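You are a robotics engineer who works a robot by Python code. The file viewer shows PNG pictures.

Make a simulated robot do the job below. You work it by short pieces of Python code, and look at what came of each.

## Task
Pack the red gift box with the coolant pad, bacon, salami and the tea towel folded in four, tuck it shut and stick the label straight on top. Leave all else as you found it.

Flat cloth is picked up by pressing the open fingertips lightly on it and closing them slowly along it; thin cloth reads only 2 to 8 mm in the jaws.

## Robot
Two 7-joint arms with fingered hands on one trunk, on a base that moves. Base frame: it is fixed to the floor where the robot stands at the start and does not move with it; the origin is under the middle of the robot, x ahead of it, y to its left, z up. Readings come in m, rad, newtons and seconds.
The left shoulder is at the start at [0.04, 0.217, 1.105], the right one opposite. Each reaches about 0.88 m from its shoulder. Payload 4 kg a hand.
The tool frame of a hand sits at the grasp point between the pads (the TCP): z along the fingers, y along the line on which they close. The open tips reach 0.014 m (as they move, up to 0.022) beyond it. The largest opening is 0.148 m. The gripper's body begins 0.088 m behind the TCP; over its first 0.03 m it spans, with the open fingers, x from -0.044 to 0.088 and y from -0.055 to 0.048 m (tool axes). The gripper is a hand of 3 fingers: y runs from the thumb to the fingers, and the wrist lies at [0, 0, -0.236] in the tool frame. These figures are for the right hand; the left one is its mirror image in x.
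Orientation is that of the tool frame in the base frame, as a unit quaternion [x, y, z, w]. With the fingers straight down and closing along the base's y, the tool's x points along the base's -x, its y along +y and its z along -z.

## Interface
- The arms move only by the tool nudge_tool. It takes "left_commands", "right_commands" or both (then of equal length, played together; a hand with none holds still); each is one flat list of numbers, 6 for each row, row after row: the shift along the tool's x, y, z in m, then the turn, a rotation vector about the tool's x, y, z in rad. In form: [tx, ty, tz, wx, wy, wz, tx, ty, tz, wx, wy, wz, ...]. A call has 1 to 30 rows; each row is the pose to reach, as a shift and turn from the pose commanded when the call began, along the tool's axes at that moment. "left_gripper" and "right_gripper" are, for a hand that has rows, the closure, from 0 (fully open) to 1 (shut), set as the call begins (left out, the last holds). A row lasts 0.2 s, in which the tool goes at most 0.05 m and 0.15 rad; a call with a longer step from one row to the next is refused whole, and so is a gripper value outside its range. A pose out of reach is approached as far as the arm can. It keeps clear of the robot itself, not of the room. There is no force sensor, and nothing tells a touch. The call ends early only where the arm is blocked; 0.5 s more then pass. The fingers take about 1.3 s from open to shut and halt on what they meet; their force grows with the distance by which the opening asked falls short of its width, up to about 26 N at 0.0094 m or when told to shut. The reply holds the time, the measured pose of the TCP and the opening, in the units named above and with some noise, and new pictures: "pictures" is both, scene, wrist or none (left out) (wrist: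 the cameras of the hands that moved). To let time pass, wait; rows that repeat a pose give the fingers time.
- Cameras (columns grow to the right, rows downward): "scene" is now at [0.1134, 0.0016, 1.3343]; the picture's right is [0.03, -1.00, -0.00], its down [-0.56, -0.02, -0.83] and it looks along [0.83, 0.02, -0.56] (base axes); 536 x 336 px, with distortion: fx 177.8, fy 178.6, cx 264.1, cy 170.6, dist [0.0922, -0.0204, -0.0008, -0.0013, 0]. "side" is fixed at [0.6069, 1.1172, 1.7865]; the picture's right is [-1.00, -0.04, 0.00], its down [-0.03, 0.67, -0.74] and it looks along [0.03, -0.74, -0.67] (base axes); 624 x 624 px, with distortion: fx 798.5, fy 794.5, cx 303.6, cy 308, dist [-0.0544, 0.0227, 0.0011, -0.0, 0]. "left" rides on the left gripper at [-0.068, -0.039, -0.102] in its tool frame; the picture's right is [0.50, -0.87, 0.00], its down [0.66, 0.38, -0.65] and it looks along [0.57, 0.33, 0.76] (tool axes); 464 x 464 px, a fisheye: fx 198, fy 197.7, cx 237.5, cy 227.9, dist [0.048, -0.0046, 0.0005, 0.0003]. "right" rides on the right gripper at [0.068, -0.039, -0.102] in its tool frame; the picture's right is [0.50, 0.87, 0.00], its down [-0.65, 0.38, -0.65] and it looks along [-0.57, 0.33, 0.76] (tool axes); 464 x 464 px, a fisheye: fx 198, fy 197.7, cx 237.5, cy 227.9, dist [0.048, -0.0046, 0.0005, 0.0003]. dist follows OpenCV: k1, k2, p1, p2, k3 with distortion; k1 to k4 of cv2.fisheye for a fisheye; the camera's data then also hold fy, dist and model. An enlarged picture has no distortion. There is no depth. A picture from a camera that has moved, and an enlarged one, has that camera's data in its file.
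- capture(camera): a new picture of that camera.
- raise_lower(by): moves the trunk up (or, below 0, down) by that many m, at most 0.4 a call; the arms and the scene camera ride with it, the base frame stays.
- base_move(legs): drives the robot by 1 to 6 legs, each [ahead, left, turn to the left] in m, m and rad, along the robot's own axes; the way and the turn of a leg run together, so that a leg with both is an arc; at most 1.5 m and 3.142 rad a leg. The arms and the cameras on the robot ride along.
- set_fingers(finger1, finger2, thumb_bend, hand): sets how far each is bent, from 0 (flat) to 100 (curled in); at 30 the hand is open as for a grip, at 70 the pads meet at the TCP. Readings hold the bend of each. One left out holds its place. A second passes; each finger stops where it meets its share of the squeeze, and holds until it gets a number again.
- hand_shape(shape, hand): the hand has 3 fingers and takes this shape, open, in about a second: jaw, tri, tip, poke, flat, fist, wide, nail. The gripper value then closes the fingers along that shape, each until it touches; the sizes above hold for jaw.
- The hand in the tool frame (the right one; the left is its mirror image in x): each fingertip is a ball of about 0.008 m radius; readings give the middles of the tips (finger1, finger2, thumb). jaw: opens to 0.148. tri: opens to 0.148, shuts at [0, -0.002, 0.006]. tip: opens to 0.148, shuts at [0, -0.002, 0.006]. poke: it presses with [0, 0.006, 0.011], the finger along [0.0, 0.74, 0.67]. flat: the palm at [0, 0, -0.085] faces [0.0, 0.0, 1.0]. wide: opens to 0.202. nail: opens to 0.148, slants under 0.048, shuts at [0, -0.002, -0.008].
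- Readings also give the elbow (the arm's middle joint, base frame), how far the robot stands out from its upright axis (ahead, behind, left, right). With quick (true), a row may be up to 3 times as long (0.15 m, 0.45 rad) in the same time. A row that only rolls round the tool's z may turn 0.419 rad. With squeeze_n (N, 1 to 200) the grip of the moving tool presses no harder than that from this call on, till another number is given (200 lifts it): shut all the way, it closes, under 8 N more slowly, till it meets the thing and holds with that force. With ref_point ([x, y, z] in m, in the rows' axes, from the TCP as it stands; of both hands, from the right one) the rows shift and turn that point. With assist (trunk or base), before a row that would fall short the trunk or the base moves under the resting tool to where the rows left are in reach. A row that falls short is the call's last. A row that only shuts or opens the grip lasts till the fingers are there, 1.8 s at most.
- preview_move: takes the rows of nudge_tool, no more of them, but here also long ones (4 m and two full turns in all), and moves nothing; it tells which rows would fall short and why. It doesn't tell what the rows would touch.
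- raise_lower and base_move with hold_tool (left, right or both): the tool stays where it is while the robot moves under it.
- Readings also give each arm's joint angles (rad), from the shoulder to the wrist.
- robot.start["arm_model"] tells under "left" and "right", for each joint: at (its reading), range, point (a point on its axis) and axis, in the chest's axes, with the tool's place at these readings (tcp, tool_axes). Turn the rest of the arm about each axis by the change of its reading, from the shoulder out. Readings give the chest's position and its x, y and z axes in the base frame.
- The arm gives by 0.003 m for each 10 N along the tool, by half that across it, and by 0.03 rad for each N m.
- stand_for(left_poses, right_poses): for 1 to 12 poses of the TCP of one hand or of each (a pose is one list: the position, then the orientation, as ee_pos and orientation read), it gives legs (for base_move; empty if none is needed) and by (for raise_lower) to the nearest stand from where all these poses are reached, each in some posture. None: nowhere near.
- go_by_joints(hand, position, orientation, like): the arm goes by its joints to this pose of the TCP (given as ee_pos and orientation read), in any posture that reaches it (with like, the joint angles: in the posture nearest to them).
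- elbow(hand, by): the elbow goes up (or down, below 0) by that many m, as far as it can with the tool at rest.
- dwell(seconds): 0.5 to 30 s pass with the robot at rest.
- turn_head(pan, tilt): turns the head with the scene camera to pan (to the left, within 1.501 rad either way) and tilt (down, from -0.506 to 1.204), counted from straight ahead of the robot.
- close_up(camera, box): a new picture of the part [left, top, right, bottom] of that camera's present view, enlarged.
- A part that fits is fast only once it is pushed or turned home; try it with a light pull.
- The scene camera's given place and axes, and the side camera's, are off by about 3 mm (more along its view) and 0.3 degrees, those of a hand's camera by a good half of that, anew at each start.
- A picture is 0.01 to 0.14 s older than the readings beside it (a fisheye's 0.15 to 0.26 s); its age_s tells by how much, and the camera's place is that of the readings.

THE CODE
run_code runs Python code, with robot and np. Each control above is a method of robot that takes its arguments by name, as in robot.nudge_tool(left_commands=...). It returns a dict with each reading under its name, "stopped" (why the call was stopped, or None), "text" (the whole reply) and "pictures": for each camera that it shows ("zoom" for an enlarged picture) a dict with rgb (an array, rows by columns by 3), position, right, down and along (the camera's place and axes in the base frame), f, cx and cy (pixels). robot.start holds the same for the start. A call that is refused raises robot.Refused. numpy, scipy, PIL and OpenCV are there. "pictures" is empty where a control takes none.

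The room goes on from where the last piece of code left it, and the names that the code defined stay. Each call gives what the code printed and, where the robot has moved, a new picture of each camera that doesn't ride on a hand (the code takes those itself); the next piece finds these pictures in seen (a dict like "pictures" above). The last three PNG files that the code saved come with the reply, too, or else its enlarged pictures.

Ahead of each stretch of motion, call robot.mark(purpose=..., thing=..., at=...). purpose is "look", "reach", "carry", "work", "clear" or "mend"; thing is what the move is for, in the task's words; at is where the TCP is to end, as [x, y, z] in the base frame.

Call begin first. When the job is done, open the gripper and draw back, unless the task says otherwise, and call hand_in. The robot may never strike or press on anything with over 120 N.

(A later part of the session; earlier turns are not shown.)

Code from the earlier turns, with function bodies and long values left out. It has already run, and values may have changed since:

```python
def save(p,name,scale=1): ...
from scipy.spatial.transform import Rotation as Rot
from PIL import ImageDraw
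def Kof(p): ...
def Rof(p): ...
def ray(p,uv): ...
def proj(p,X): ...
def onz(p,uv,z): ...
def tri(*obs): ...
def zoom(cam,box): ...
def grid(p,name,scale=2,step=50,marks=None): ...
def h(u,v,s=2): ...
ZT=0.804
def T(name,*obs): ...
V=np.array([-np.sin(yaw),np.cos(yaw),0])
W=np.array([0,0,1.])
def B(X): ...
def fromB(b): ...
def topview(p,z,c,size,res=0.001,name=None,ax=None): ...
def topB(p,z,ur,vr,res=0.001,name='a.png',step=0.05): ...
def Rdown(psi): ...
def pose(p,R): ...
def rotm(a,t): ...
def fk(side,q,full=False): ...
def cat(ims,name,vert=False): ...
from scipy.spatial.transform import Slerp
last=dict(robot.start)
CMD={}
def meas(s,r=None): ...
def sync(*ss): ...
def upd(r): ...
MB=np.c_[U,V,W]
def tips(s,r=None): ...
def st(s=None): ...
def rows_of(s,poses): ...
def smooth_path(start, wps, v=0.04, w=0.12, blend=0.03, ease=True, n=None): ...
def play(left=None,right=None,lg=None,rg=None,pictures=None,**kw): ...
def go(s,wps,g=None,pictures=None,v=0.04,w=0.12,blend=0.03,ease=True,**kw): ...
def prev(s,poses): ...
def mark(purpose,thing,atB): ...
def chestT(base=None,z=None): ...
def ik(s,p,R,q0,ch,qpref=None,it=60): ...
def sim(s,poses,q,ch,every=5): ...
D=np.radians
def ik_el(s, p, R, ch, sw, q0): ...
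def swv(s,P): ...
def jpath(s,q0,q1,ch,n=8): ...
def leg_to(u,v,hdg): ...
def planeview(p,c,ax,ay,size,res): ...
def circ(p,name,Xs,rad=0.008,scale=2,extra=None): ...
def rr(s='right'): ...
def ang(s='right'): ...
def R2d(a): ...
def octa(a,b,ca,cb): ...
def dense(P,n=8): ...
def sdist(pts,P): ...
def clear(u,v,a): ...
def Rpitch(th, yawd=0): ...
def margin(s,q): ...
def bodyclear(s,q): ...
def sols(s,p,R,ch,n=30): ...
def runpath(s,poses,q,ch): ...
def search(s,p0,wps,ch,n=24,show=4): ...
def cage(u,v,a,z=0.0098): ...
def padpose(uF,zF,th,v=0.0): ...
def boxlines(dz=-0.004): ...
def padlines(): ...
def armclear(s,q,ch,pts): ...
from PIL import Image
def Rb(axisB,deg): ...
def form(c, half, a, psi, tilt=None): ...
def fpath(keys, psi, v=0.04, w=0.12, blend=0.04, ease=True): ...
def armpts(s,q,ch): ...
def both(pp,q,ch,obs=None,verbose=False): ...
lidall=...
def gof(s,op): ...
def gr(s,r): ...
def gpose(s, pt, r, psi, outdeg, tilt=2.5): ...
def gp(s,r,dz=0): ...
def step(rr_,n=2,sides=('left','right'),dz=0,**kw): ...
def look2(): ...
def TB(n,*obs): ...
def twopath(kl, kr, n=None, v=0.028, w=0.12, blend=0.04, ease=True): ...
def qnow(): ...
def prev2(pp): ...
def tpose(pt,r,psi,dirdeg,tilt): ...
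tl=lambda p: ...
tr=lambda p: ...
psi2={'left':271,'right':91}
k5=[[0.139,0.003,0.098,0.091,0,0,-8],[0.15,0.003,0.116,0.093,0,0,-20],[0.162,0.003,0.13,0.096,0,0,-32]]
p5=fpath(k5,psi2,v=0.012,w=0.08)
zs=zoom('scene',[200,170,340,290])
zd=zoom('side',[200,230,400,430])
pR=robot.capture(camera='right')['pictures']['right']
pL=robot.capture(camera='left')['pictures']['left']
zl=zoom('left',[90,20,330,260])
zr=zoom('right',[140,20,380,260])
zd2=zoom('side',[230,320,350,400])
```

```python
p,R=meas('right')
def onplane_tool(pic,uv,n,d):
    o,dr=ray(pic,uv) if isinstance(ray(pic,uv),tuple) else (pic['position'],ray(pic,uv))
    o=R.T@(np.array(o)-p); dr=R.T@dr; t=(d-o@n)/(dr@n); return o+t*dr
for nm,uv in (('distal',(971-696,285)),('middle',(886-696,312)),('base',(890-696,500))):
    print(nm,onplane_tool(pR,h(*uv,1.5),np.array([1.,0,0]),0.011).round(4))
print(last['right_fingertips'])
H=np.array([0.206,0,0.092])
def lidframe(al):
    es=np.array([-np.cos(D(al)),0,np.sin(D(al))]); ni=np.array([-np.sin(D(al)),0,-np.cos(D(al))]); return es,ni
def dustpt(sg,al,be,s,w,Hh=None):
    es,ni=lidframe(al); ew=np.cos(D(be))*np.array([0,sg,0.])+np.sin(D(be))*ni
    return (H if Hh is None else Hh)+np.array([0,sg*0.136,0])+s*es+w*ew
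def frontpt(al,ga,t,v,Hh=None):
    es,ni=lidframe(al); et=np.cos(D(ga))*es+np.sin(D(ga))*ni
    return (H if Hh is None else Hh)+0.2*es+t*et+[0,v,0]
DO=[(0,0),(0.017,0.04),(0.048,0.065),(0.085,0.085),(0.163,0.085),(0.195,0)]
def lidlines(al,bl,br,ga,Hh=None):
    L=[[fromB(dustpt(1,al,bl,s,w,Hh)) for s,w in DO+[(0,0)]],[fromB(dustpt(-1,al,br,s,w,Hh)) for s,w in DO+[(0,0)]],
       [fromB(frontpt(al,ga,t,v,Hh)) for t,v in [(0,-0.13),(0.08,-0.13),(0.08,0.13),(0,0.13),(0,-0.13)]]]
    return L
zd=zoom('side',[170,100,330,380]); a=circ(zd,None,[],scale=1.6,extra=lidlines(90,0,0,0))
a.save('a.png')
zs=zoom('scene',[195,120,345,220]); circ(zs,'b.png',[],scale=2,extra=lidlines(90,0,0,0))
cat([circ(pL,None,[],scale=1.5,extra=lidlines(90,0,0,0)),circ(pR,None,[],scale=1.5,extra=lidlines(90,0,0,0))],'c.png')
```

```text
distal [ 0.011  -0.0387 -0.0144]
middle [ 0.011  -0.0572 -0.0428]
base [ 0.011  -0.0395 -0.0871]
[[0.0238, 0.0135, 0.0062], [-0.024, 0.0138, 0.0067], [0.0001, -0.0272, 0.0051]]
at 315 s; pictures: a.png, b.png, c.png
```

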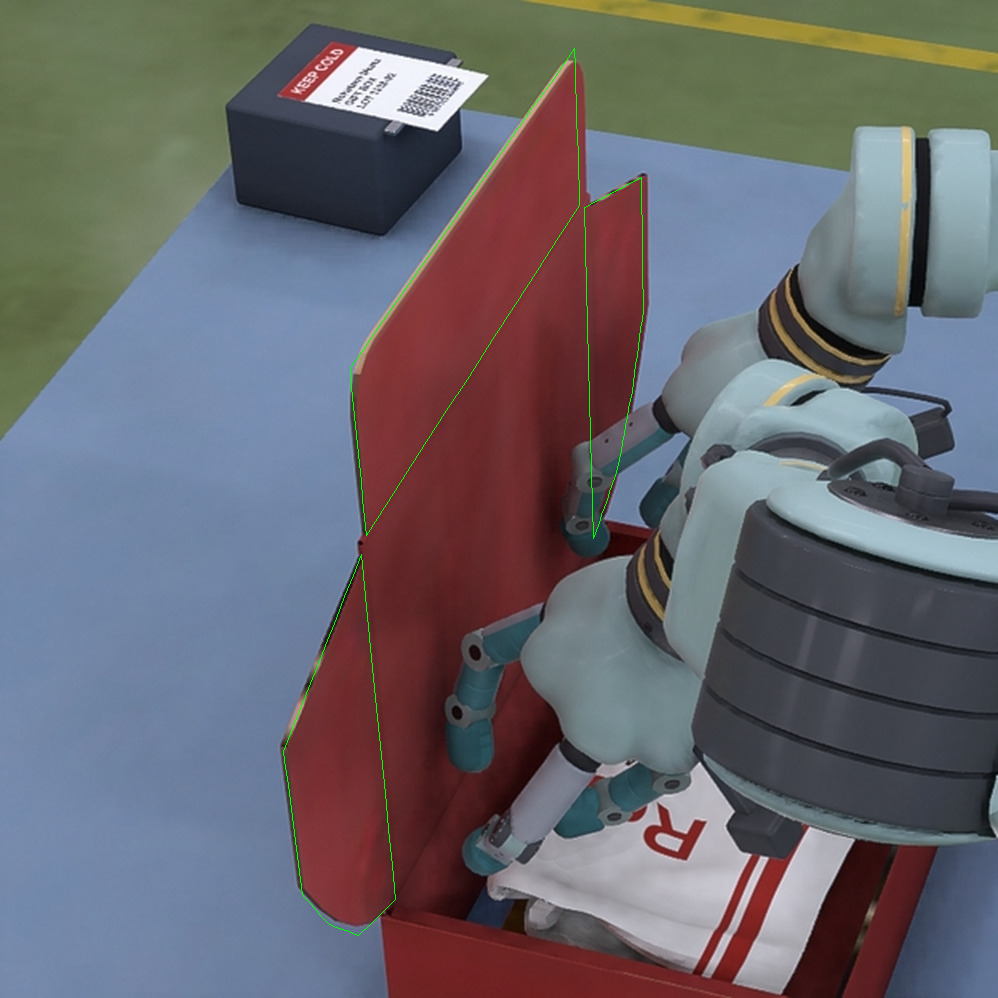

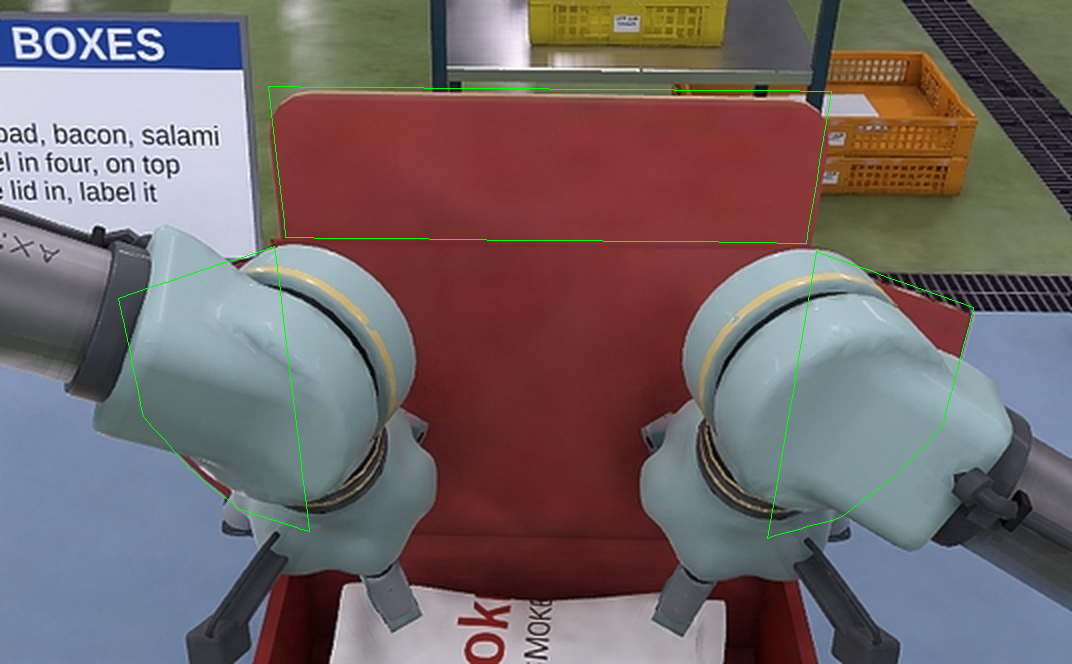

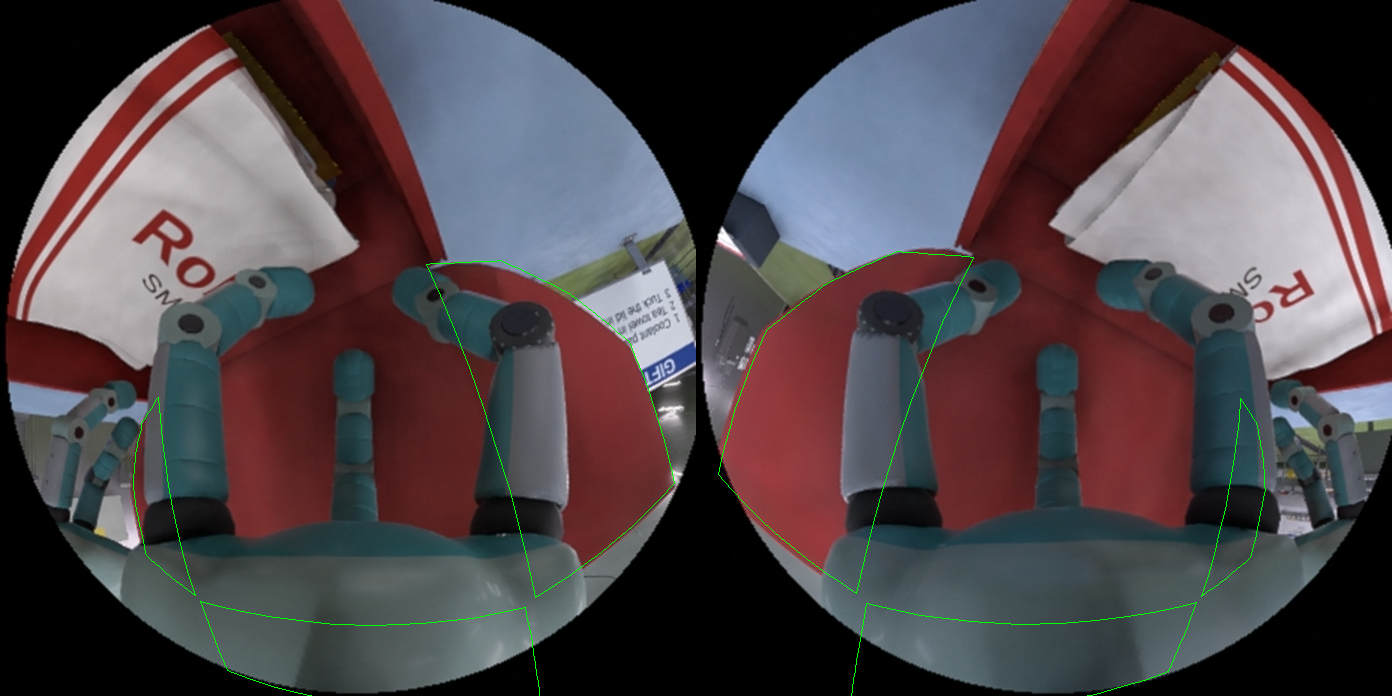

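```python
SG={'left':1,'right':-1}
PIN={'left':[0.143,0.060],'right':[0.143,0.060]}; HH={'left':H.copy(),'right':H.copy()}
def dustpose(s,al,be,piv,back=0.0,off=0.003,tau=38):
    sg=SG[s]; es,ni=lidframe(al); ev=np.array([0,sg,0.])
    ew=np.cos(D(be))*ev+np.sin(D(be))*ni; nf=-np.sin(D(be))*ev+np.cos(D(be))*ni
    a=np.cos(D(tau))*es+np.sin(D(tau))*ew
    a2=np.cos(D(piv))*a+np.sin(D(piv))*nf; n2=np.cos(D(piv))*nf-np.sin(D(piv))*a
    z=-a2; th=D(30 if s=='right' else 150); y=np.sin(th)*n2+np.cos(th)*np.cross(z,n2)
    P=dustpt(sg,al,be,*PIN[s],HH[s])+back*a-off*nf+0.006*a2
    return P,MB@np.c_[np.cross(y,z),y,z]
def handspheres(s,pB,R,r):
    Rl=MB.T@R; out=[]
    dj=np.array([r+np.interp(r,[0.01,0.028,0.082],[0.017,0.0115,0.0]),np.interp(r,[0.01,0.028,0.082],[-0.011,-0.0144,-0.018])])
    mj=np.array([np.interp(r,[0.01,0.028,0.082],[0.048,0.057,0.08]),np.interp(r,[0.01,0.028,0.082],[-0.04,-0.043,-0.055])])
    ch_=np.concatenate([np.linspace([r,0.006],dj,3)[:-1],np.linspace(dj,mj,4)[:-1],np.linspace(mj,[0.037,-0.09],6)])
    for an in (30,150,270):
        for k,(rr2,zz) in enumerate(ch_): out.append((np.array([rr2*np.cos(D(an)),rr2*np.sin(D(an)),zz]),0.0095 if k==0 else 0.0115,'tip' if k==0 else 'link'))
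    for zz,ra in ((-0.115,0.043),(-0.135,0.04),(-0.17,0.033),(-0.236,0.057)): out.append((np.array([0,0,zz]),ra,'body'))
    sx=1 if s=='right' else -1
    out+= [(np.array([sx*0.076,-0.044,-0.112]),0.02,'cam'),(np.array([sx*0.05,-0.029,-0.122]),0.014,'cam')]
    return np.array([pB+Rl@o[0] for o in out]),np.array([o[1] for o in out]),[o[2] for o in out]
from matplotlib.path import Path as MPath
```

```text
Traceback (most recent call last):
  File "code118", line 23, in <module>
    from matplotlib.path import Path as MPath
ModuleNotFoundError: No module named 'matplotlib'
at 315 s; pictures: none, as the robot has not moved
```

```python
def polydist(X,V):
    V=np.array(V); n=np.cross(V[1]-V[0],V[2]-V[0]); n/=np.linalg.norm(n); E=np.roll(V,-1,0)-V
    d=(X-V[0])@n; Xp=X-np.outer(d,n)
    ins=np.all([np.cross(E[i],Xp-V[i])@n>=0 for i in range(len(V))],axis=0)
    de=np.min([np.linalg.norm(X-(V[i]+np.clip((X-V[i])@E[i]/(E[i]@E[i]),0,1)[:,None]*E[i]),axis=1) for i in range(len(V))],axis=0)
    return np.where(ins,np.abs(d),de)-0.0015
def panels(al,bl,br,ga):
    P={'dustL':[dustpt(1,al,bl,s,w) for s,w in DO],'dustR':[dustpt(-1,al,br,s,w) for s,w in DO],
       'front':[frontpt(al,ga,t,v) for t,v in [(0,-0.133),(0.08,-0.133),(0.08,0.133),(0,0.133)]],
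       'lid':[H+[0,-0.137,0],frontpt(al,0,0,-0.137),frontpt(al,0,0,0.137),H+[0,0.137,0]]}
    for nm,v in (('wallL',0.1465),('wallLi',0.1395),('wallR',-0.1465),('wallRi',-0.1395)): P[nm]=[np.array(x) for x in [(0.002,v,0),(0.207,v,0),(0.207,v,0.093),(0.002,v,0.093)]]
    P['wallF']=[np.array(x) for x in [(0.0035,-0.148,0),(0.0035,0.148,0),(0.0035,0.148,0.093),(0.0035,-0.148,0.093)]]
    P['towel']=[np.array(x) for x in [(0.033,-0.11,0.085),(0.172,-0.11,0.085),(0.172,0.115,0.085),(0.033,0.115,0.085)]]
    P['table']=[np.array(x) for x in [(-0.09,-0.67,0),(0.6,-0.67,0),(0.6,0.71,0),(-0.09,0.71,0)]]
    return P
def clear(s,pB,R,r,state,skip=()):
    X,ra,nm=handspheres(s,pB,R,r); out={}
    for k,V in panels(*state).items():
        d=polydist(X,V)-ra
        for i,n_ in enumerate(nm):
            if (k,n_) in skip: d[i]=9
        i=int(np.argmin(d)); out[k]=(round(float(d[i]),3),nm[i])
    return {k:v for k,v in out.items() if v[0]<0.015}
def pivf(be): return 15-25*be/95
for s in ('left','right'):
    own='dust'+s[0].upper()
    print(s)
    for back in (0.06,0.03,0): print('  approach',back,clear(s,*dustpose(s,90,0,15,back,0.008),0.035,(90,0,0,0)))
    for al,be,ga in [(90,0,0),(90,45,0),(90,95,0),(70,95,0),(55,95,0),(45,95,0),(42,95,0),(45,95,45),(45,95,70),(45,95,90),(45,95,100)]:
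        print('  ',al,be,ga,clear(s,*dustpose(s,al,be,pivf(be)),0.0127,(al,be,be,ga),skip=[(own,'tip')]))
    for back in (0,0.03,0.06,0.09): print('  leave',back,clear(s,*dustpose(s,45,95,-10,back,0.006),0.028,(45,91,91,85)))
for base in (-0.49,-0.51):
    ch=chestT((base,0.0,0),1.16)
    pp={s:[(fromB(p_),R_) for p_,R_ in [dustpose(s,90,0,15,b,0.008) for b in (0.06,0.03)]+[dustpose(s,90,be,pivf(be)) for be in np.linspace(0,95,12)]+[dustpose(s,al,95,-10) for al in np.linspace(90,45,8)]+[dustpose(s,45,95,-10,b) for b in (0.02,0.045)]] for s in SG}
    q={}
    for s in SG:
        q[s]=runpath(s,smooth_path((fromB(B(CMD[s][0])+[base+0.433,0,0]),CMD[s][1]),[(B(pp[s][0][0]),pp[s][0][1])]),qnow()[s],ch)[4][-1]
    print(base); both(pp,q,ch,None,verbose=True)
```

```text
left
  approach 0.06 {}
  approach 0.03 {}
  approach 0 {'dustL': (0.012, 'link')}
   90 0 0 {'dustL': (-0.002, 'link')}
   90 45 0 {'dustL': (-0.0, 'link')}
   90 95 0 {'dustL': (0.002, 'link')}
   70 95 0 {'dustL': (0.002, 'link')}
   55 95 0 {'dustL': (0.002, 'link')}
   45 95 0 {'dustL': (0.002, 'link'), 'wallL': (0.01, 'link'), 'wallF': (0.012, 'link')}
   42 95 0 {'dustL': (0.002, 'link'), 'wallL': (0.004, 'link'), 'wallLi': (0.009, 'link'), 'wallF': (0.004, 'link')}
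   45 95 45 {'dustL': (0.002, 'link'), 'wallL': (0.01, 'link'), 'wallF': (0.012, 'link')}
   45 95 70 {'dustL': (0.002, 'link'), 'wallL': (0.01, 'link'), 'wallF': (0.012, 'link')}
   45 95 90 {'dustL': (0.002, 'link'), 'front': (0.004, 'link'), 'wallL': (0.01, 'link'), 'wallF': (0.012, 'link')}
   45 95 100 {'dustL': (0.002, 'link'), 'front': (-0.003, 'link'), 'wallL': (0.01, 'link'), 'wallF': (0.012, 'link')}
  leave 0 {'dustL': (0.003, 'tip'), 'front': (0.008, 'link'), 'wallL': (0.01, 'link'), 'wallF': (0.011, 'link')}
  leave 0.03 {'dustL': (0.006, 'tip'), 'front': (0.008, 'link'), 'wallL': (0.014, 'link'), 'wallF': (0.013, 'link')}
  leave 0.06 {'front': (0.005, 'tip')}
  leave 0.09 {}
right
  approach 0.06 {}
  approach 0.03 {}
  approach 0 {'dustR': (0.012, 'link')}
   90 0 0 {'dustR': (-0.002, 'link')}
   90 45 0 {'dustR': (-0.0, 'link')}
   90 95 0 {'dustR': (0.002, 'link')}
   70 95 0 {'dustR': (0.002, 'link')}
   55 95 0 {'dustR': (0.002, 'link')}
   45 95 0 {'dustR': (0.002, 'link'), 'wallR': (0.01, 'link'), 'wallF': (0.012, 'link')}
   42 95 0 {'dustR': (0.002, 'link'), 'wallR': (0.004, 'link'), 'wallRi': (0.009, 'link'), 'wallF': (0.004, 'link')}
   45 95 45 {'dustR': (0.002, 'link'), 'wallR': (0.01, 'link'), 'wallF': (0.012, 'link')}
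   45 95 70 {'dustR': (0.002, 'link'), 'wallR': (0.01, 'link'), 'wallF': (0.012, 'link')}
   45 95 90 {'dustR': (0.002, 'link'), 'front': (0.004, 'link'), 'wallR': (0.01, 'link'), 'wallF': (0.012, 'link')}
   45 95 100 {'dustR': (0.002, 'link'), 'front': (-0.003, 'link'), 'wallR': (0.01, 'link'), 'wallF': (0.012, 'link')}
  leave 0 {'dustR': (0.003, 'tip'), 'front': (0.008, 'link'), 'wallR': (0.01, 'link'), 'wallF': (0.011, 'link')}
  leave 0.03 {'dustR': (0.006, 'tip'), 'front': (0.008, 'link'), 'wallR': (0.014, 'link'), 'wallF': (0.013, 'link')}
  leave 0.06 {'front': (0.005, 'tip')}
  leave 0.09 {}
-0.49
   left margin 0.10 jump 0.35 err 0.000 body -0.015 obs -1.000 [ 1.75  0.49 -1.61  0.56  2.75 -1.69 -1.43] [ 1.49  0.56 -2.29  2.41  0.43 -2.3   2.44]
       [ 1.75  0.49 -1.61  0.56  2.75 -1.69 -1.43]
       [ 1.73  0.62 -1.7   1.01  2.54 -1.29 -1.24]
       [ 1.9   0.71 -1.93  1.4   2.24 -0.96 -0.64]
       [ 2.09  0.65 -2.2   1.64  1.91 -0.75  0.11]
       [ 2.21  0.49 -2.36  1.76  1.62 -0.73  0.93]
       [ 2.21  0.46 -2.38  1.94  1.21 -0.84  1.53]
       [ 1.97  0.54 -2.34  2.26  0.68 -1.47  2.16]
       [ 1.59  0.53 -2.36  2.27  0.37 -2.08  2.44]
   right margin 0.10 jump 0.29 err 0.000 body -0.016 obs -1.000 [ 1.54  0.39 -0.55  0.55  2.01 -2.09 -1.18] [ 0.63  0.7  -1.2   2.42 -0.02 -1.67  1.32]
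       [ 1.54  0.39 -0.55  0.55  2.01 -2.09 -1.18]
       [ 1.31  0.46 -0.58  1.    1.96 -1.95 -0.87]
       [ 1.24  0.56 -0.68  1.4   1.83 -1.85 -0.27]
       [ 1.24  0.59 -0.79  1.64  1.69 -1.85  0.34]
       [ 1.29  0.55 -0.92  1.76  1.57 -1.94  0.96]
       [ 1.24  0.56 -0.97  1.94  1.41 -1.96  1.21]
       [ 0.97  0.64 -1.02  2.27  0.81 -1.84  1.27]
       [ 0.7   0.7  -1.2   2.27 -0.01 -1.54  1.33]
   arm-arm 0.264
-0.51
   left margin 0.00 jump 1.91 err 0.933 body 0.004 obs -1.000 [ 1.74  0.27 -1.61  0.06  2.86 -1.9  -1.55] [ 1.83  0.19 -2.57  2.38  0.8  -2.45 -3.  ]
       [ 1.74  0.27 -1.61  0.06  2.86 -1.9  -1.55]
       [ 1.79 -0.4  -1.38  0.03  2.86 -2.6  -2.22]
       [ 1.83 -0.4  -1.43  0.03  2.82 -2.59 -2.22]
       [ 1.84 -0.4  -1.46  0.03  2.79 -2.57 -2.17]
       [ 1.85 -0.4  -1.46  0.03  2.79 -2.55 -2.15]
       [ 1.31  0.25 -0.86  1.74  2.51 -2.86 -3.  ]
       [ 0.8   0.14 -0.65  2.16  1.51 -2.86 -3.  ]
       [ 1.91  0.14 -2.57  2.26  0.64 -2.15 -3.  ]
   right margin 0.02 jump 0.36 err 0.008 body -0.007 obs -1.000 [ 1.72  0.26 -0.32  0.05  1.61 -1.95 -1.53] [ 0.39  0.55 -0.82  2.36 -0.03 -1.43  0.93]
       [ 1.72  0.26 -0.32  0.05  1.61 -1.95 -1.53]
       [ 1.32  0.31 -0.28  0.83  1.74 -2.12 -0.94]
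       [ 1.18  0.38 -0.36  1.28  1.71 -2.11 -0.3 ]
       [ 1.13  0.4  -0.47  1.54  1.61 -2.13  0.29]
       [ 1.14  0.36 -0.59  1.67  1.5  -2.21  0.86]
       [ 1.06  0.37 -0.63  1.86  1.34 -2.2   1.05]
       [ 0.75  0.45 -0.67  2.19  0.77 -1.86  0.93]
       [ 0.47  0.55 -0.82  2.21 -0.03 -1.31  0.94]
   arm-arm 0.103
at 315 s; pictures: none, as the robot has not moved
```

```python
def pivf(be): return 18-35*be/95
def leave(s,al):
    o=[]
    for b,pv,out,up in ((0.02,-22,0,0),(0.038,-30,0.0,0),(0.05,-38,0.05,0.01)):
        p_,R_=dustpose(s,al,92,pv,b,0.006); o.append((p_+[0,SG[s]*out,up],R_))
    return o
for s in SG:
    for p_,R_ in leave(s,46): print(s,p_.round(3),clear(s,p_,R_,0.028,(46,91,91,80)))
for base in (-0.475,-0.485):
    ch=chestT((base,0.0,0),1.16)
    pp={s:[(fromB(p_),R_) for p_,R_ in [dustpose(s,90,0,22,0.045,0.008),dustpose(s,90,0,20,0.02,0.008)]+[dustpose(s,90,be,pivf(be)) for be in np.linspace(0,95,12)]+[dustpose(s,al,95,-17) for al in np.linspace(90,46,8)]+leave(s,46)] for s in SG}
    q={}
    for s in SG:
        q[s]=runpath(s,smooth_path((fromB(B(CMD[s][0])+[base+0.433,0,0]),CMD[s][1]),[(B(pp[s][0][0]),pp[s][0][1])]),qnow()[s],ch)[4][-1]
    print(base); both(pp,q,ch,None)
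    qs=runpath('right',pp['right'],q['right'],ch)[4]; print([round(bodyclear('right',x),3) for x in qs[-7:]])
```

```text
left [0.038 0.142 0.157] {'dustL': (0.007, 'tip')}
left [0.021 0.142 0.159] {'dustL': (0.008, 'tip')}
left [0.009 0.192 0.171] {}
right [ 0.038 -0.142  0.157] {'dustR': (0.007, 'tip')}
right [ 0.021 -0.142  0.159] {'dustR': (0.008, 'tip')}
right [ 0.009 -0.192  0.171] {}
-0.475
   left margin 0.00 jump 0.47 err 0.000 body 0.022 obs -1.000 [ 1.76  0.7  -1.65  1.05  2.51 -1.28 -1.34] [ 1.79  1.09 -2.57  2.29 -0.82 -0.97  2.23]
   right margin 0.15 jump 0.46 err 0.000 body 0.022 obs -1.000 [ 1.33  0.52 -0.54  1.05  1.98 -1.95 -0.97] [ 0.44  1.2  -0.87  2.29 -0.31 -0.38  1.16]
   arm-arm 0.270
[np.float64(0.08), np.float64(0.055), np.float64(0.034), np.float64(0.022), np.float64(0.027), np.float64(0.046), np.float64(0.112)]
-0.485
   left margin 0.00 jump 0.46 err 0.000 body 0.032 obs -1.000 [ 1.75  0.66 -1.64  0.98  2.53 -1.31 -1.36] [ 1.79  1.07 -2.57  2.26 -0.82 -0.97  2.26]
   right margin 0.18 jump 0.45 err 0.000 body 0.032 obs -1.000 [ 1.35  0.49 -0.54  0.98  1.95 -1.95 -1.02] [ 0.45  1.17 -0.86  2.26 -0.24 -0.36  1.08]
   arm-arm 0.270
[np.float64(0.087), np.float64(0.061), np.float64(0.044), np.float64(0.032), np.float64(0.035), np.float64(0.052), np.float64(0.118)]
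at 315 s; pictures: none, as the robot has not moved
```

```python
mark('reach','gift box side flaps',dustpose('right',90,0,18)[0])
r=upd(robot.base_move(legs=[leg_to(-0.485,0.002,0)])); print(r['stopped']); sync(); st()
pre={s:dustpose(s,90,0,22,0.048,0.008) for s in SG}
def mid(s,f,pB):
    return (pB,Slerp([0,1],Rot.from_matrix([CMD[s][1],pre[s][1]]))(f).as_matrix())
ks={s:[mid(s,0.2,(0.105,SG[s]*0.125,0.18)),mid(s,0.75,(0.15,SG[s]*0.225,0.285)),pre[s]] for s in SG}
pp=twopath(ks['left'],ks['right'],v=0.035,blend=0.04)
for s in SG:
    print(s,[(i,c) for i,c in enumerate([clear(s,B(p_),R_,0.035,(90,0,0,0)) for p_,R_ in pp[s]]) if c])
both(pp,qnow(),chestT(),None); prev2(pp)
full={s:pp[s][::3]+[(fromB(p_),R_) for p_,R_ in [dustpose(s,90,be,pivf(be)) for be in np.linspace(0,95,8)]+[dustpose(s,al,95,-17) for al in np.linspace(90,46,6)]+leave(s,46)] for s in SG}
prev2(full)
```

```text
None
left tcpB [0.1091 0.0994 0.1286] err [0. 0. 0.] rot [0. 0. 0.] w 0.0402 jaw [59.0, 59.0, 59.0] q [1.906, 0.375, -2.128, 1.848, 1.48, -1.232, 0.445] elb [-0.1086  0.3298  0.4525]
   tips [[0.0923, 0.0851, 0.111], [0.1326, 0.0863, 0.1358], [0.1111, 0.1276, 0.1228]]
right tcpB [ 0.1123 -0.0931  0.1299] err [0. 0. 0.] rot [0. 0. 0.] w 0.0386 wide [59.0, 59.0, 60.0] q [1.138, 0.405, -1.035, 1.85, 1.499, -2.211, 0.281] elb [-0.1244 -0.3288  0.2258]
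   tips [[0.095, -0.0801, 0.112], [0.1359, -0.0786, 0.1368], [0.1156, -0.1202, 0.1256]]
t 316.6 base [-0.4839  0.0056] -0.1 chest z 1.1596 stopped None
left [(9, {'dustL': (0.014, 'tip')})]
right [(9, {'dustR': (0.014, 'tip')})]
   left margin 0.34 jump 0.26 err 0.000 body 0.199 obs -1.000 [ 1.91  0.41 -2.12  1.85  1.49 -1.21  0.39] [ 1.78  0.69 -1.68  1.05  2.52 -1.27 -1.34]
   right margin 0.63 jump 0.20 err 0.000 body 0.137 obs -1.000 [ 1.14  0.43 -1.01  1.85  1.52 -2.19  0.23] [ 1.34  0.5  -0.48  1.02  1.96 -2.01 -0.98]
   arm-arm 0.204
['every row is in reach', 'left fingertips at the last pose, as now bent (base frame): [[0.779, 0.327, 1.07], [0.814, 0.308, 1.097], [0.824, 0.345, 1.067]]', 'right fingertips at the last pose, as now bent (base frame): [[0.666, -0.095, 1.068], [0.706, -0.096, 1.096], [0.696, -0.132, 1.066]]']
['every row is in reach', 'left fingertips at the last pose, as now bent (base frame): [[0.581, 0.325, 0.978], [0.617, 0.351, 0.997], [0.61, 0.351, 0.949]]', 'right fingertips at the last pose, as now bent (base frame): [[0.496, 0.004, 0.976], [0.514, -0.036, 0.996], [0.508, -0.032, 0.949]]']
at 317 s; pictures: scene, side
```

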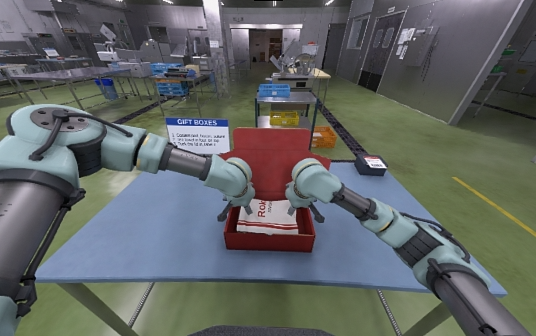

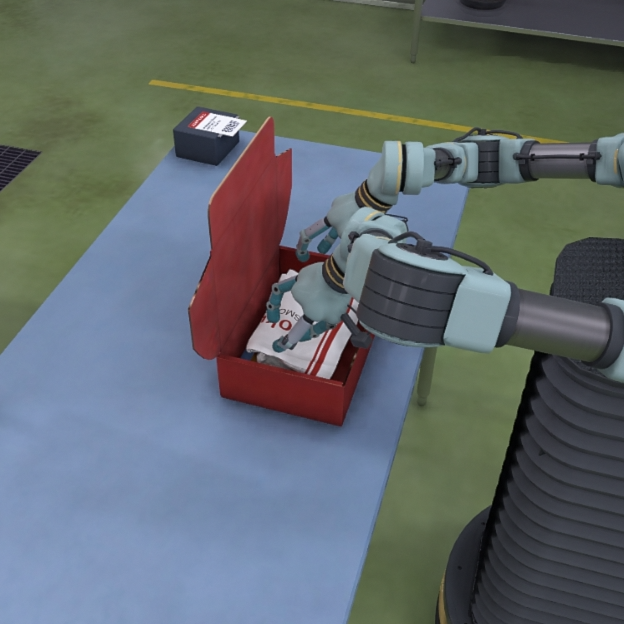

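```python
r=play(**pp,lg=gr('left',0.035),rg=gr('right',0.035)); st()
pR=robot.capture(camera='right')['pictures']['right']; pL=robot.capture(camera='left')['pictures']['left']
LL=lidlines(90,0,0,0)+boxlines()
circ(pL,'a.png',[],scale=2.2,extra=LL); circ(pR,'b.png',[],scale=2.2,extra=LL)
zs=zoom('scene',[180,100,360,260]); circ(zs,'c.png',[],scale=2,extra=LL)
```

```text
left tcpB [0.2103 0.229  0.2761] err [-0.0015  0.     -0.0011] rot [-0.0053  0.001   0.0029] w 0.0538 jaw [56.0, 56.0, 55.0] q [1.765, 0.709, -1.621, 1.075, 2.491, -1.29, -1.321] elb [-0.1518  0.4374  0.4128]
   tips [[0.1808, 0.2178, 0.2612], [0.228, 0.2063, 0.2949], [0.2291, 0.254, 0.2578]]
right tcpB [ 0.2101 -0.2288  0.2767] err [-0.0017  0.0002 -0.0005] rot [ 0.0035 -0.     -0.0011] w 0.0523 wide [56.0, 56.0, 56.0] q [1.333, 0.513, -0.501, 1.054, 1.976, -2.0, -0.958] elb [-0.1214 -0.3772  0.3064]
   tips [[0.1805, -0.2179, 0.2623], [0.2287, -0.2068, 0.2957], [0.2283, -0.252, 0.2589]]
t 319.1 base [-0.4839  0.0056] -0.1 chest z 1.1588 stopped None
at 319 s; pictures: scene, side, a.png, b.png, c.png
```

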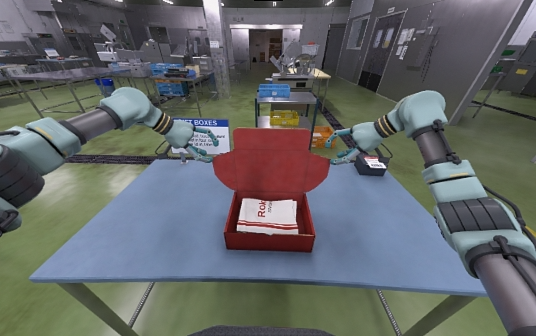

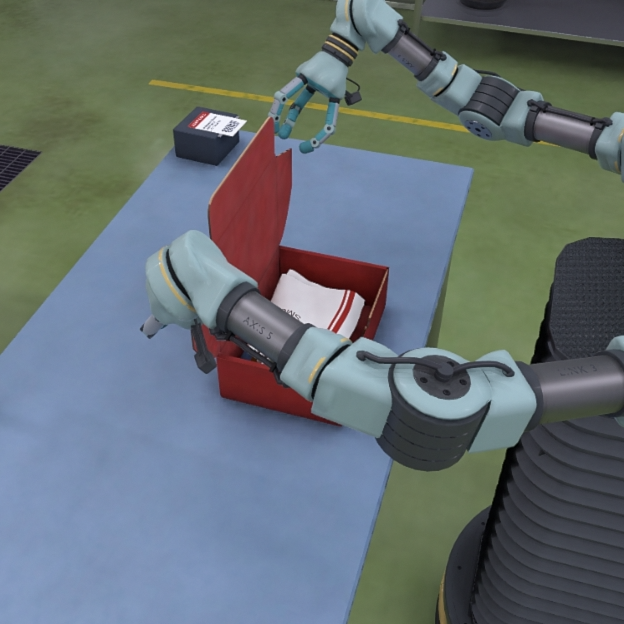

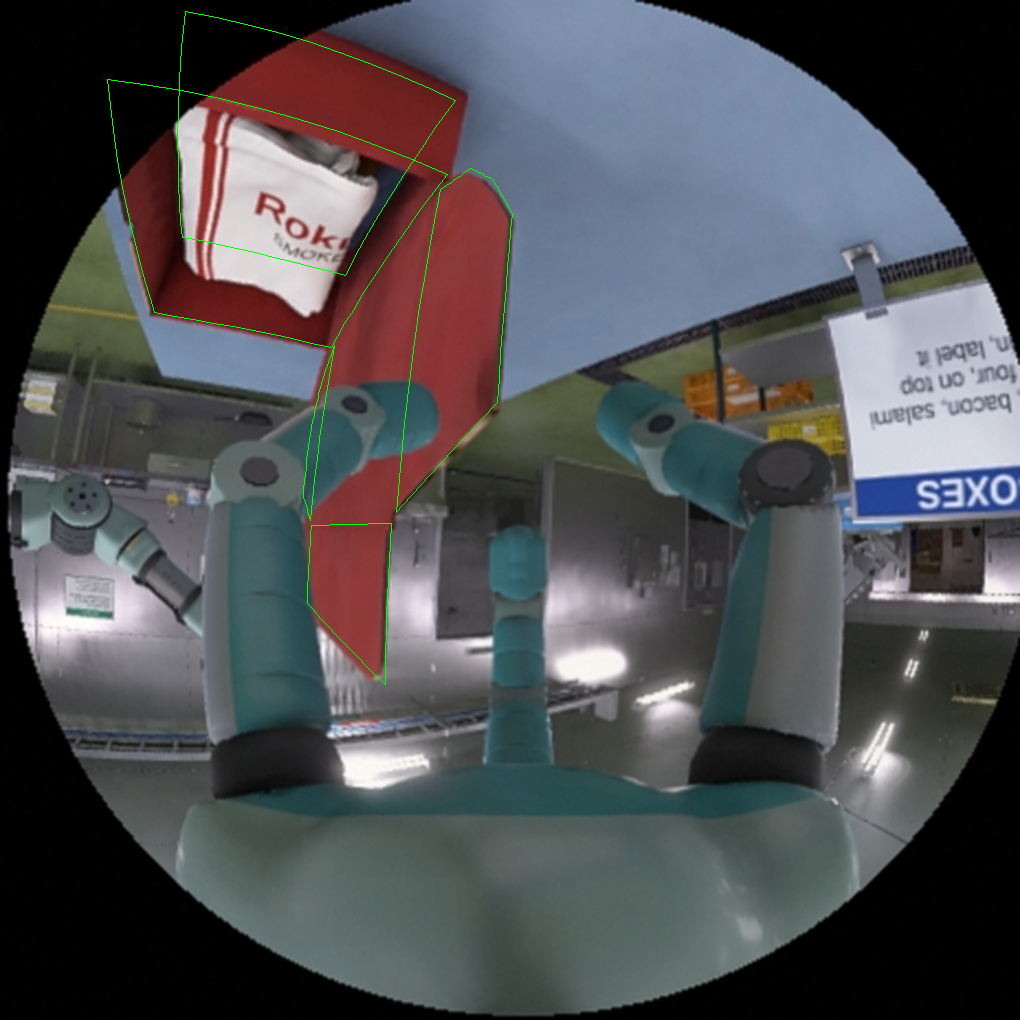

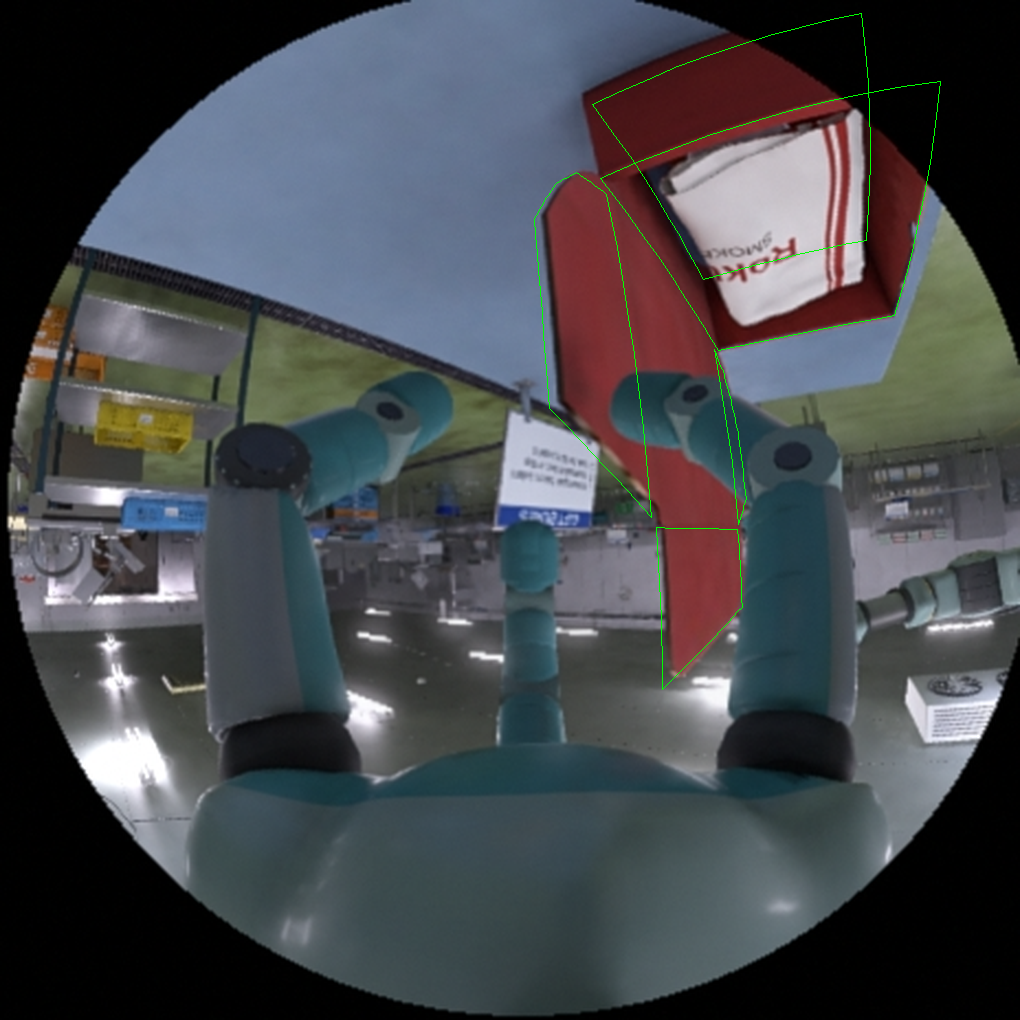

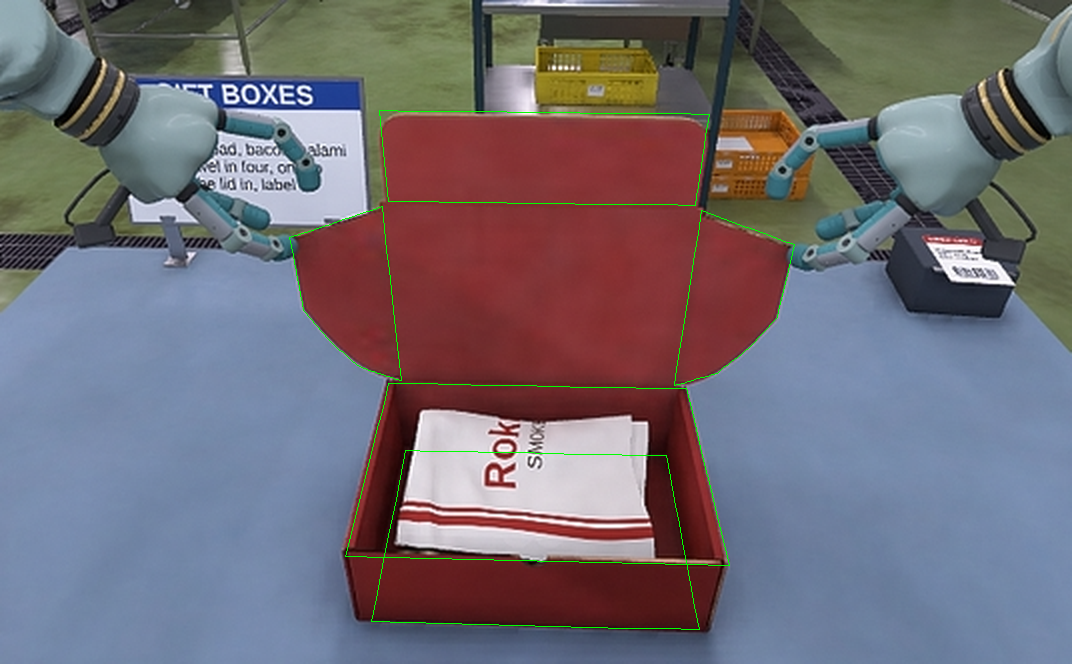

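```python
za=zoom('scene',[205,140,265,205]); zb=zoom('scene',[280,140,340,205])
def pv(p,c,size,name=None):
    return planeview(p,fromB(c),-V,-W,size,0.0002)
from PIL import ImageOps
def enh(p): return ImageOps.autocontrast(Image.fromarray(p['rgb'][:,:,0]),cutoff=(8,35)).convert('RGB')
ims=[]
for z_ in (za,zb):
    im=enh(z_).resize((z_['rgb'].shape[1]*2,z_['rgb'].shape[0]*2),Image.LANCZOS); d=ImageDraw.Draw(im)
    for sg in (1,-1):
        for v in (0.13,0.136,0.142,0.148):
            for z in (0.1,0.2,0.28):
                x,y=(proj(z_,fromB([0.2045,sg*v,z])[None])[0]+.5)*2; d.line([(x,y-4),(x,y+4)],fill=(0,255,0))
    ims.append(im)
cat(ims,'a.png')
zc=zoom('scene',[220,190,320,255]); topB(zc,0.093,(-0.02,0.23),(-0.17,0.17),0.0003,'b.png',0.01)
```

```text
at 319 s; pictures: b.png
```

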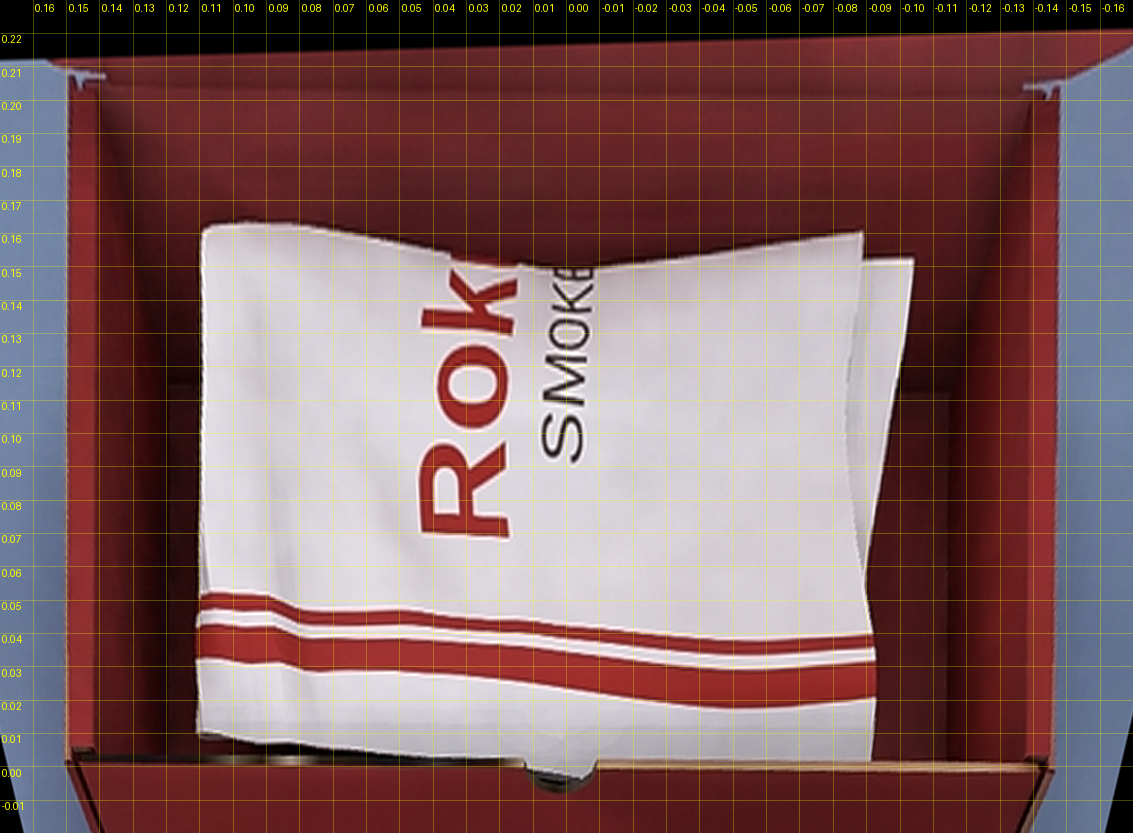

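```python
def dustpt(sg,al,be,s,w,Hh=None):
    es,ni=lidframe(al); ew=np.cos(D(be))*np.array([0,sg,0.])+np.sin(D(be))*ni
    return (H if Hh is None else Hh)+np.array([0,sg*0.1375,0])+s*es+w*ew
H=np.array([0.205,0.001,0.092])
HH={'left':np.array([0.2065,0.001,0.091]),'right':np.array([0.2045,0.0005,0.091])}
mark('reach','gift box side flaps',dustpose('right',90,0,18)[0])
ks={s:[dustpose(s,90,0,18,0,0.007)] for s in SG}
pp=twopath(ks['left'],ks['right'],v=0.02)
r=play(**pp)
ks={s:[dustpose(s,90,0,18,0,0.003)] for s in SG}
pp=twopath(ks['left'],ks['right'],n=5)
r=play(**pp,lg=1.0,rg=1.0,squeeze_n=7); st()
pR=robot.capture(camera='right')['pictures']['right']; pL=robot.capture(camera='left')['pictures']['left']
LL=lidlines(90,0,0,0)
cat([circ(pL,None,[],scale=1.5,extra=LL),circ(pR,None,[],scale=1.5,extra=LL)],'a.png')
zs=zoom('scene',[180,100,360,260]); circ(zs,'c.png',[],scale=2,extra=LL)
```

```text
left tcpB [0.207  0.2016 0.2392] err [-0.0007 -0.0004  0.0007] rot [-0.0013  0.0024  0.0008] w 0.0014 jaw [68.0, 70.0, 70.0] q [1.723, 0.661, -1.662, 1.07, 2.517, -1.265, -1.34] elb [-0.1377  0.4211  0.3977]
   tips [[0.1978, 0.1953, 0.2312], [0.2118, 0.1936, 0.2404], [0.2125, 0.2034, 0.2317]]
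right tcpB [ 0.2044 -0.1997  0.238 ] err [-0.0013  0.0009 -0.0005] rot [-0.0019 -0.0002  0.0022] w 0.0004 wide [68.0, 70.0, 70.0] q [1.276, 0.478, -0.52, 1.068, 1.981, -1.988, -0.955] elb [-0.1196 -0.3654  0.2827]
   tips [[0.1953, -0.1942, 0.2308], [0.2111, -0.193, 0.2392], [0.2094, -0.2014, 0.23]]
t 324.6 base [-0.4839  0.0056] -0.1 chest z 1.1596 stopped None
at 325 s; pictures: scene, side, a.png, c.png
```

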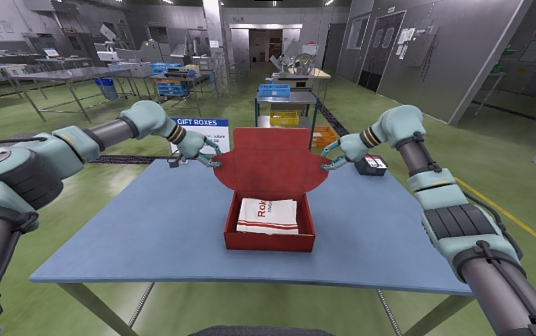

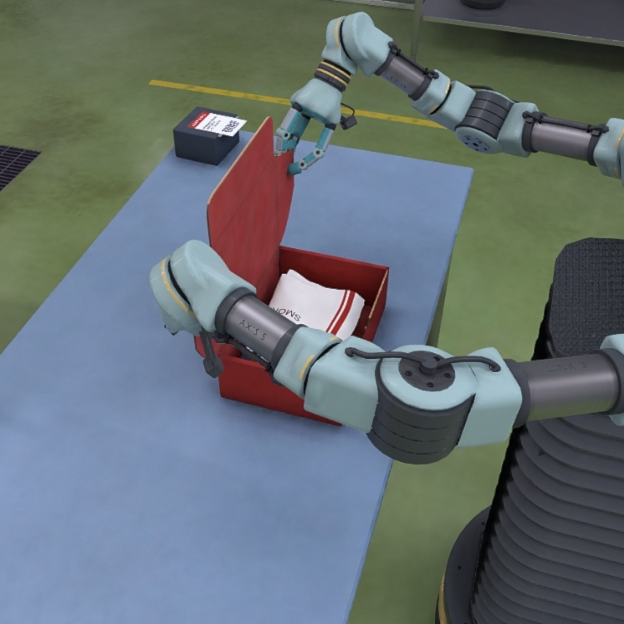

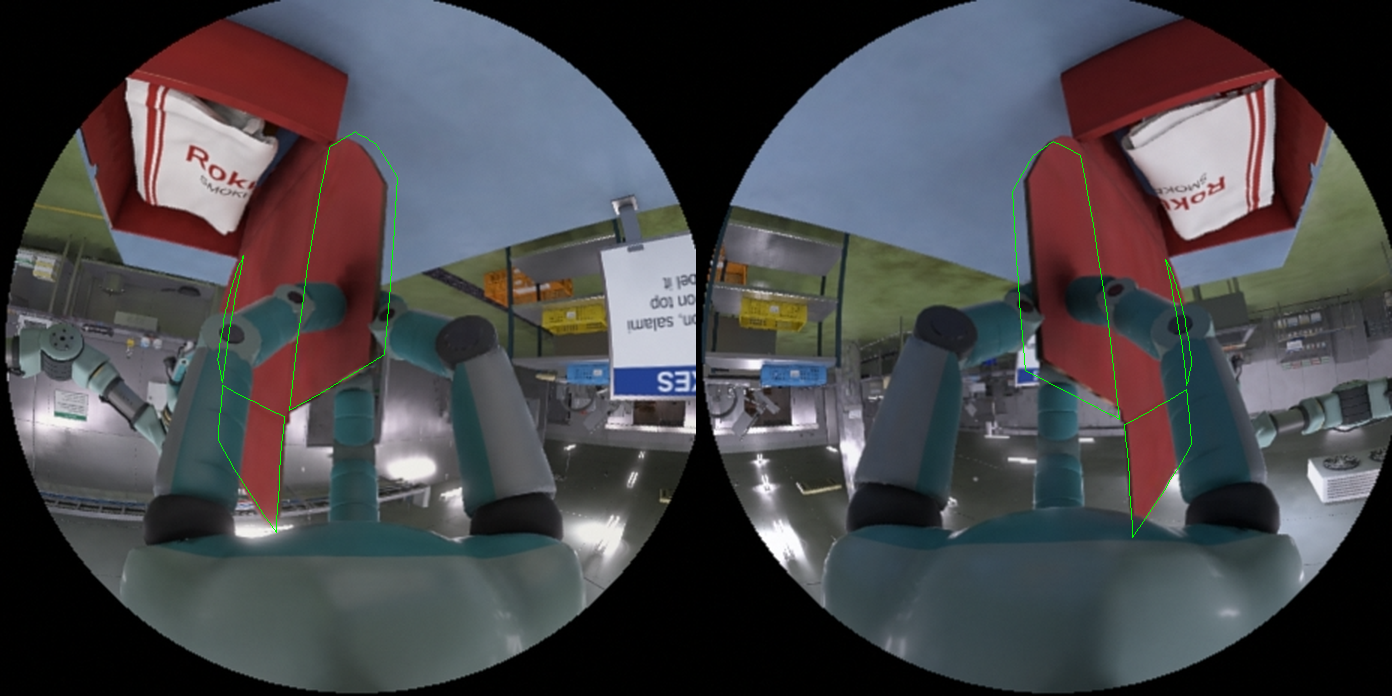

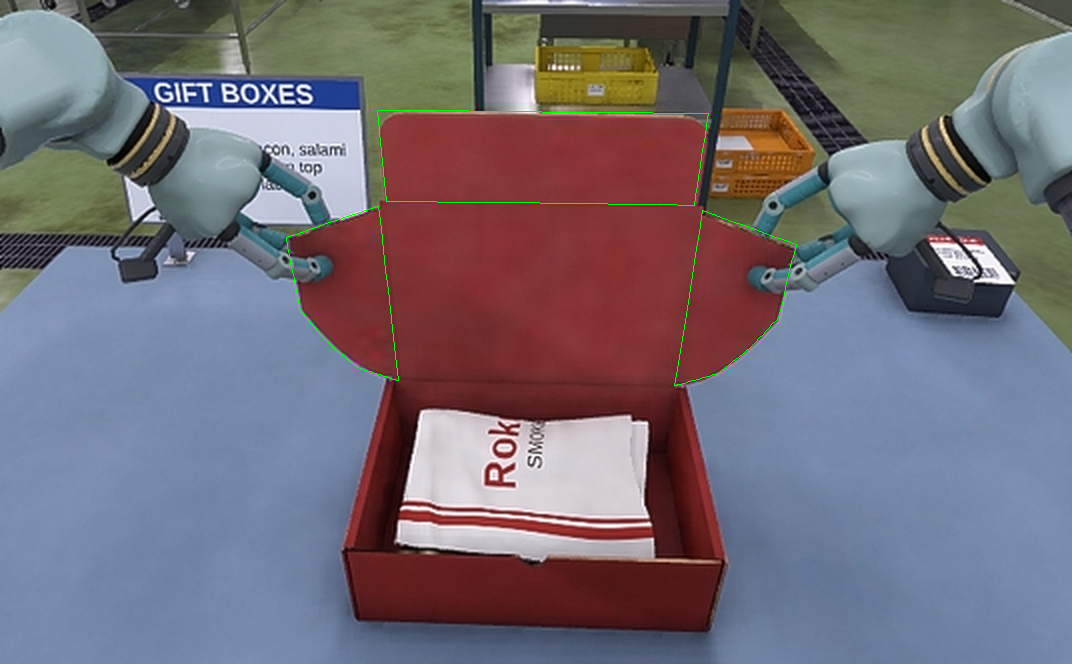

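```python
def ease(n):
    wt=np.ones(n); wt[0]=wt[-1]=0.35; wt[1]=wt[-2]=0.75; return np.cumsum(wt)/wt.sum()
mark('work','gift box side flaps',dustpose('right',90,96,-17)[0])
bs=96*ease(16)
pp={s:[(lambda o:(fromB(o[0]),o[1]))(dustpose(s,90,b,pivf(b))) for b in bs] for s in SG}
r=play(**pp); st()
pR=robot.capture(camera='right')['pictures']['right']; pL=robot.capture(camera='left')['pictures']['left']
LL=lidlines(90,96,96,0)+boxlines()[:1]
cat([circ(pL,None,[],scale=1.5,extra=LL),circ(pR,None,[],scale=1.5,extra=LL)],'a.png')
zs=zoom('scene',[180,100,360,260]); circ(zs,'c.png',[],scale=2,extra=LL)
zd=zoom('side',[170,100,410,440]); circ(zd,'b.png',[],scale=1.5,extra=LL)
```

```text
left tcpB [0.1409 0.1362 0.2393] err [-0.0019 -0.0004  0.0008] rot [ 0.0026  0.0059 -0.0059] w 0.0022 jaw [68.0, 71.0, 70.0] q [2.121, 0.599, -2.168, 1.859, 1.494, -0.866, 1.168] elb [-0.1654  0.4061  0.5044]
   tips [[0.1438, 0.1242, 0.2368], [0.1479, 0.1406, 0.2375], [0.1397, 0.1383, 0.2297]]
right tcpB [ 0.1395 -0.1363  0.2374] err [-0.0013 -0.0012 -0.0011] rot [ 0.003  -0.0021  0.0023] w 0.0003 wide [68.0, 71.0, 70.0] q [1.232, 0.574, -0.843, 1.868, 1.573, -1.95, 1.103] elb [-0.1343 -0.3924  0.2694]
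   tips [[0.1425, -0.1236, 0.2344], [0.1469, -0.14, 0.2362], [0.1388, -0.1374, 0.2279]]
t 328.5 base [-0.4838  0.0056] -0.1 chest z 1.1595 stopped None
at 329 s; pictures: scene, side, a.png, c.png, b.png
```

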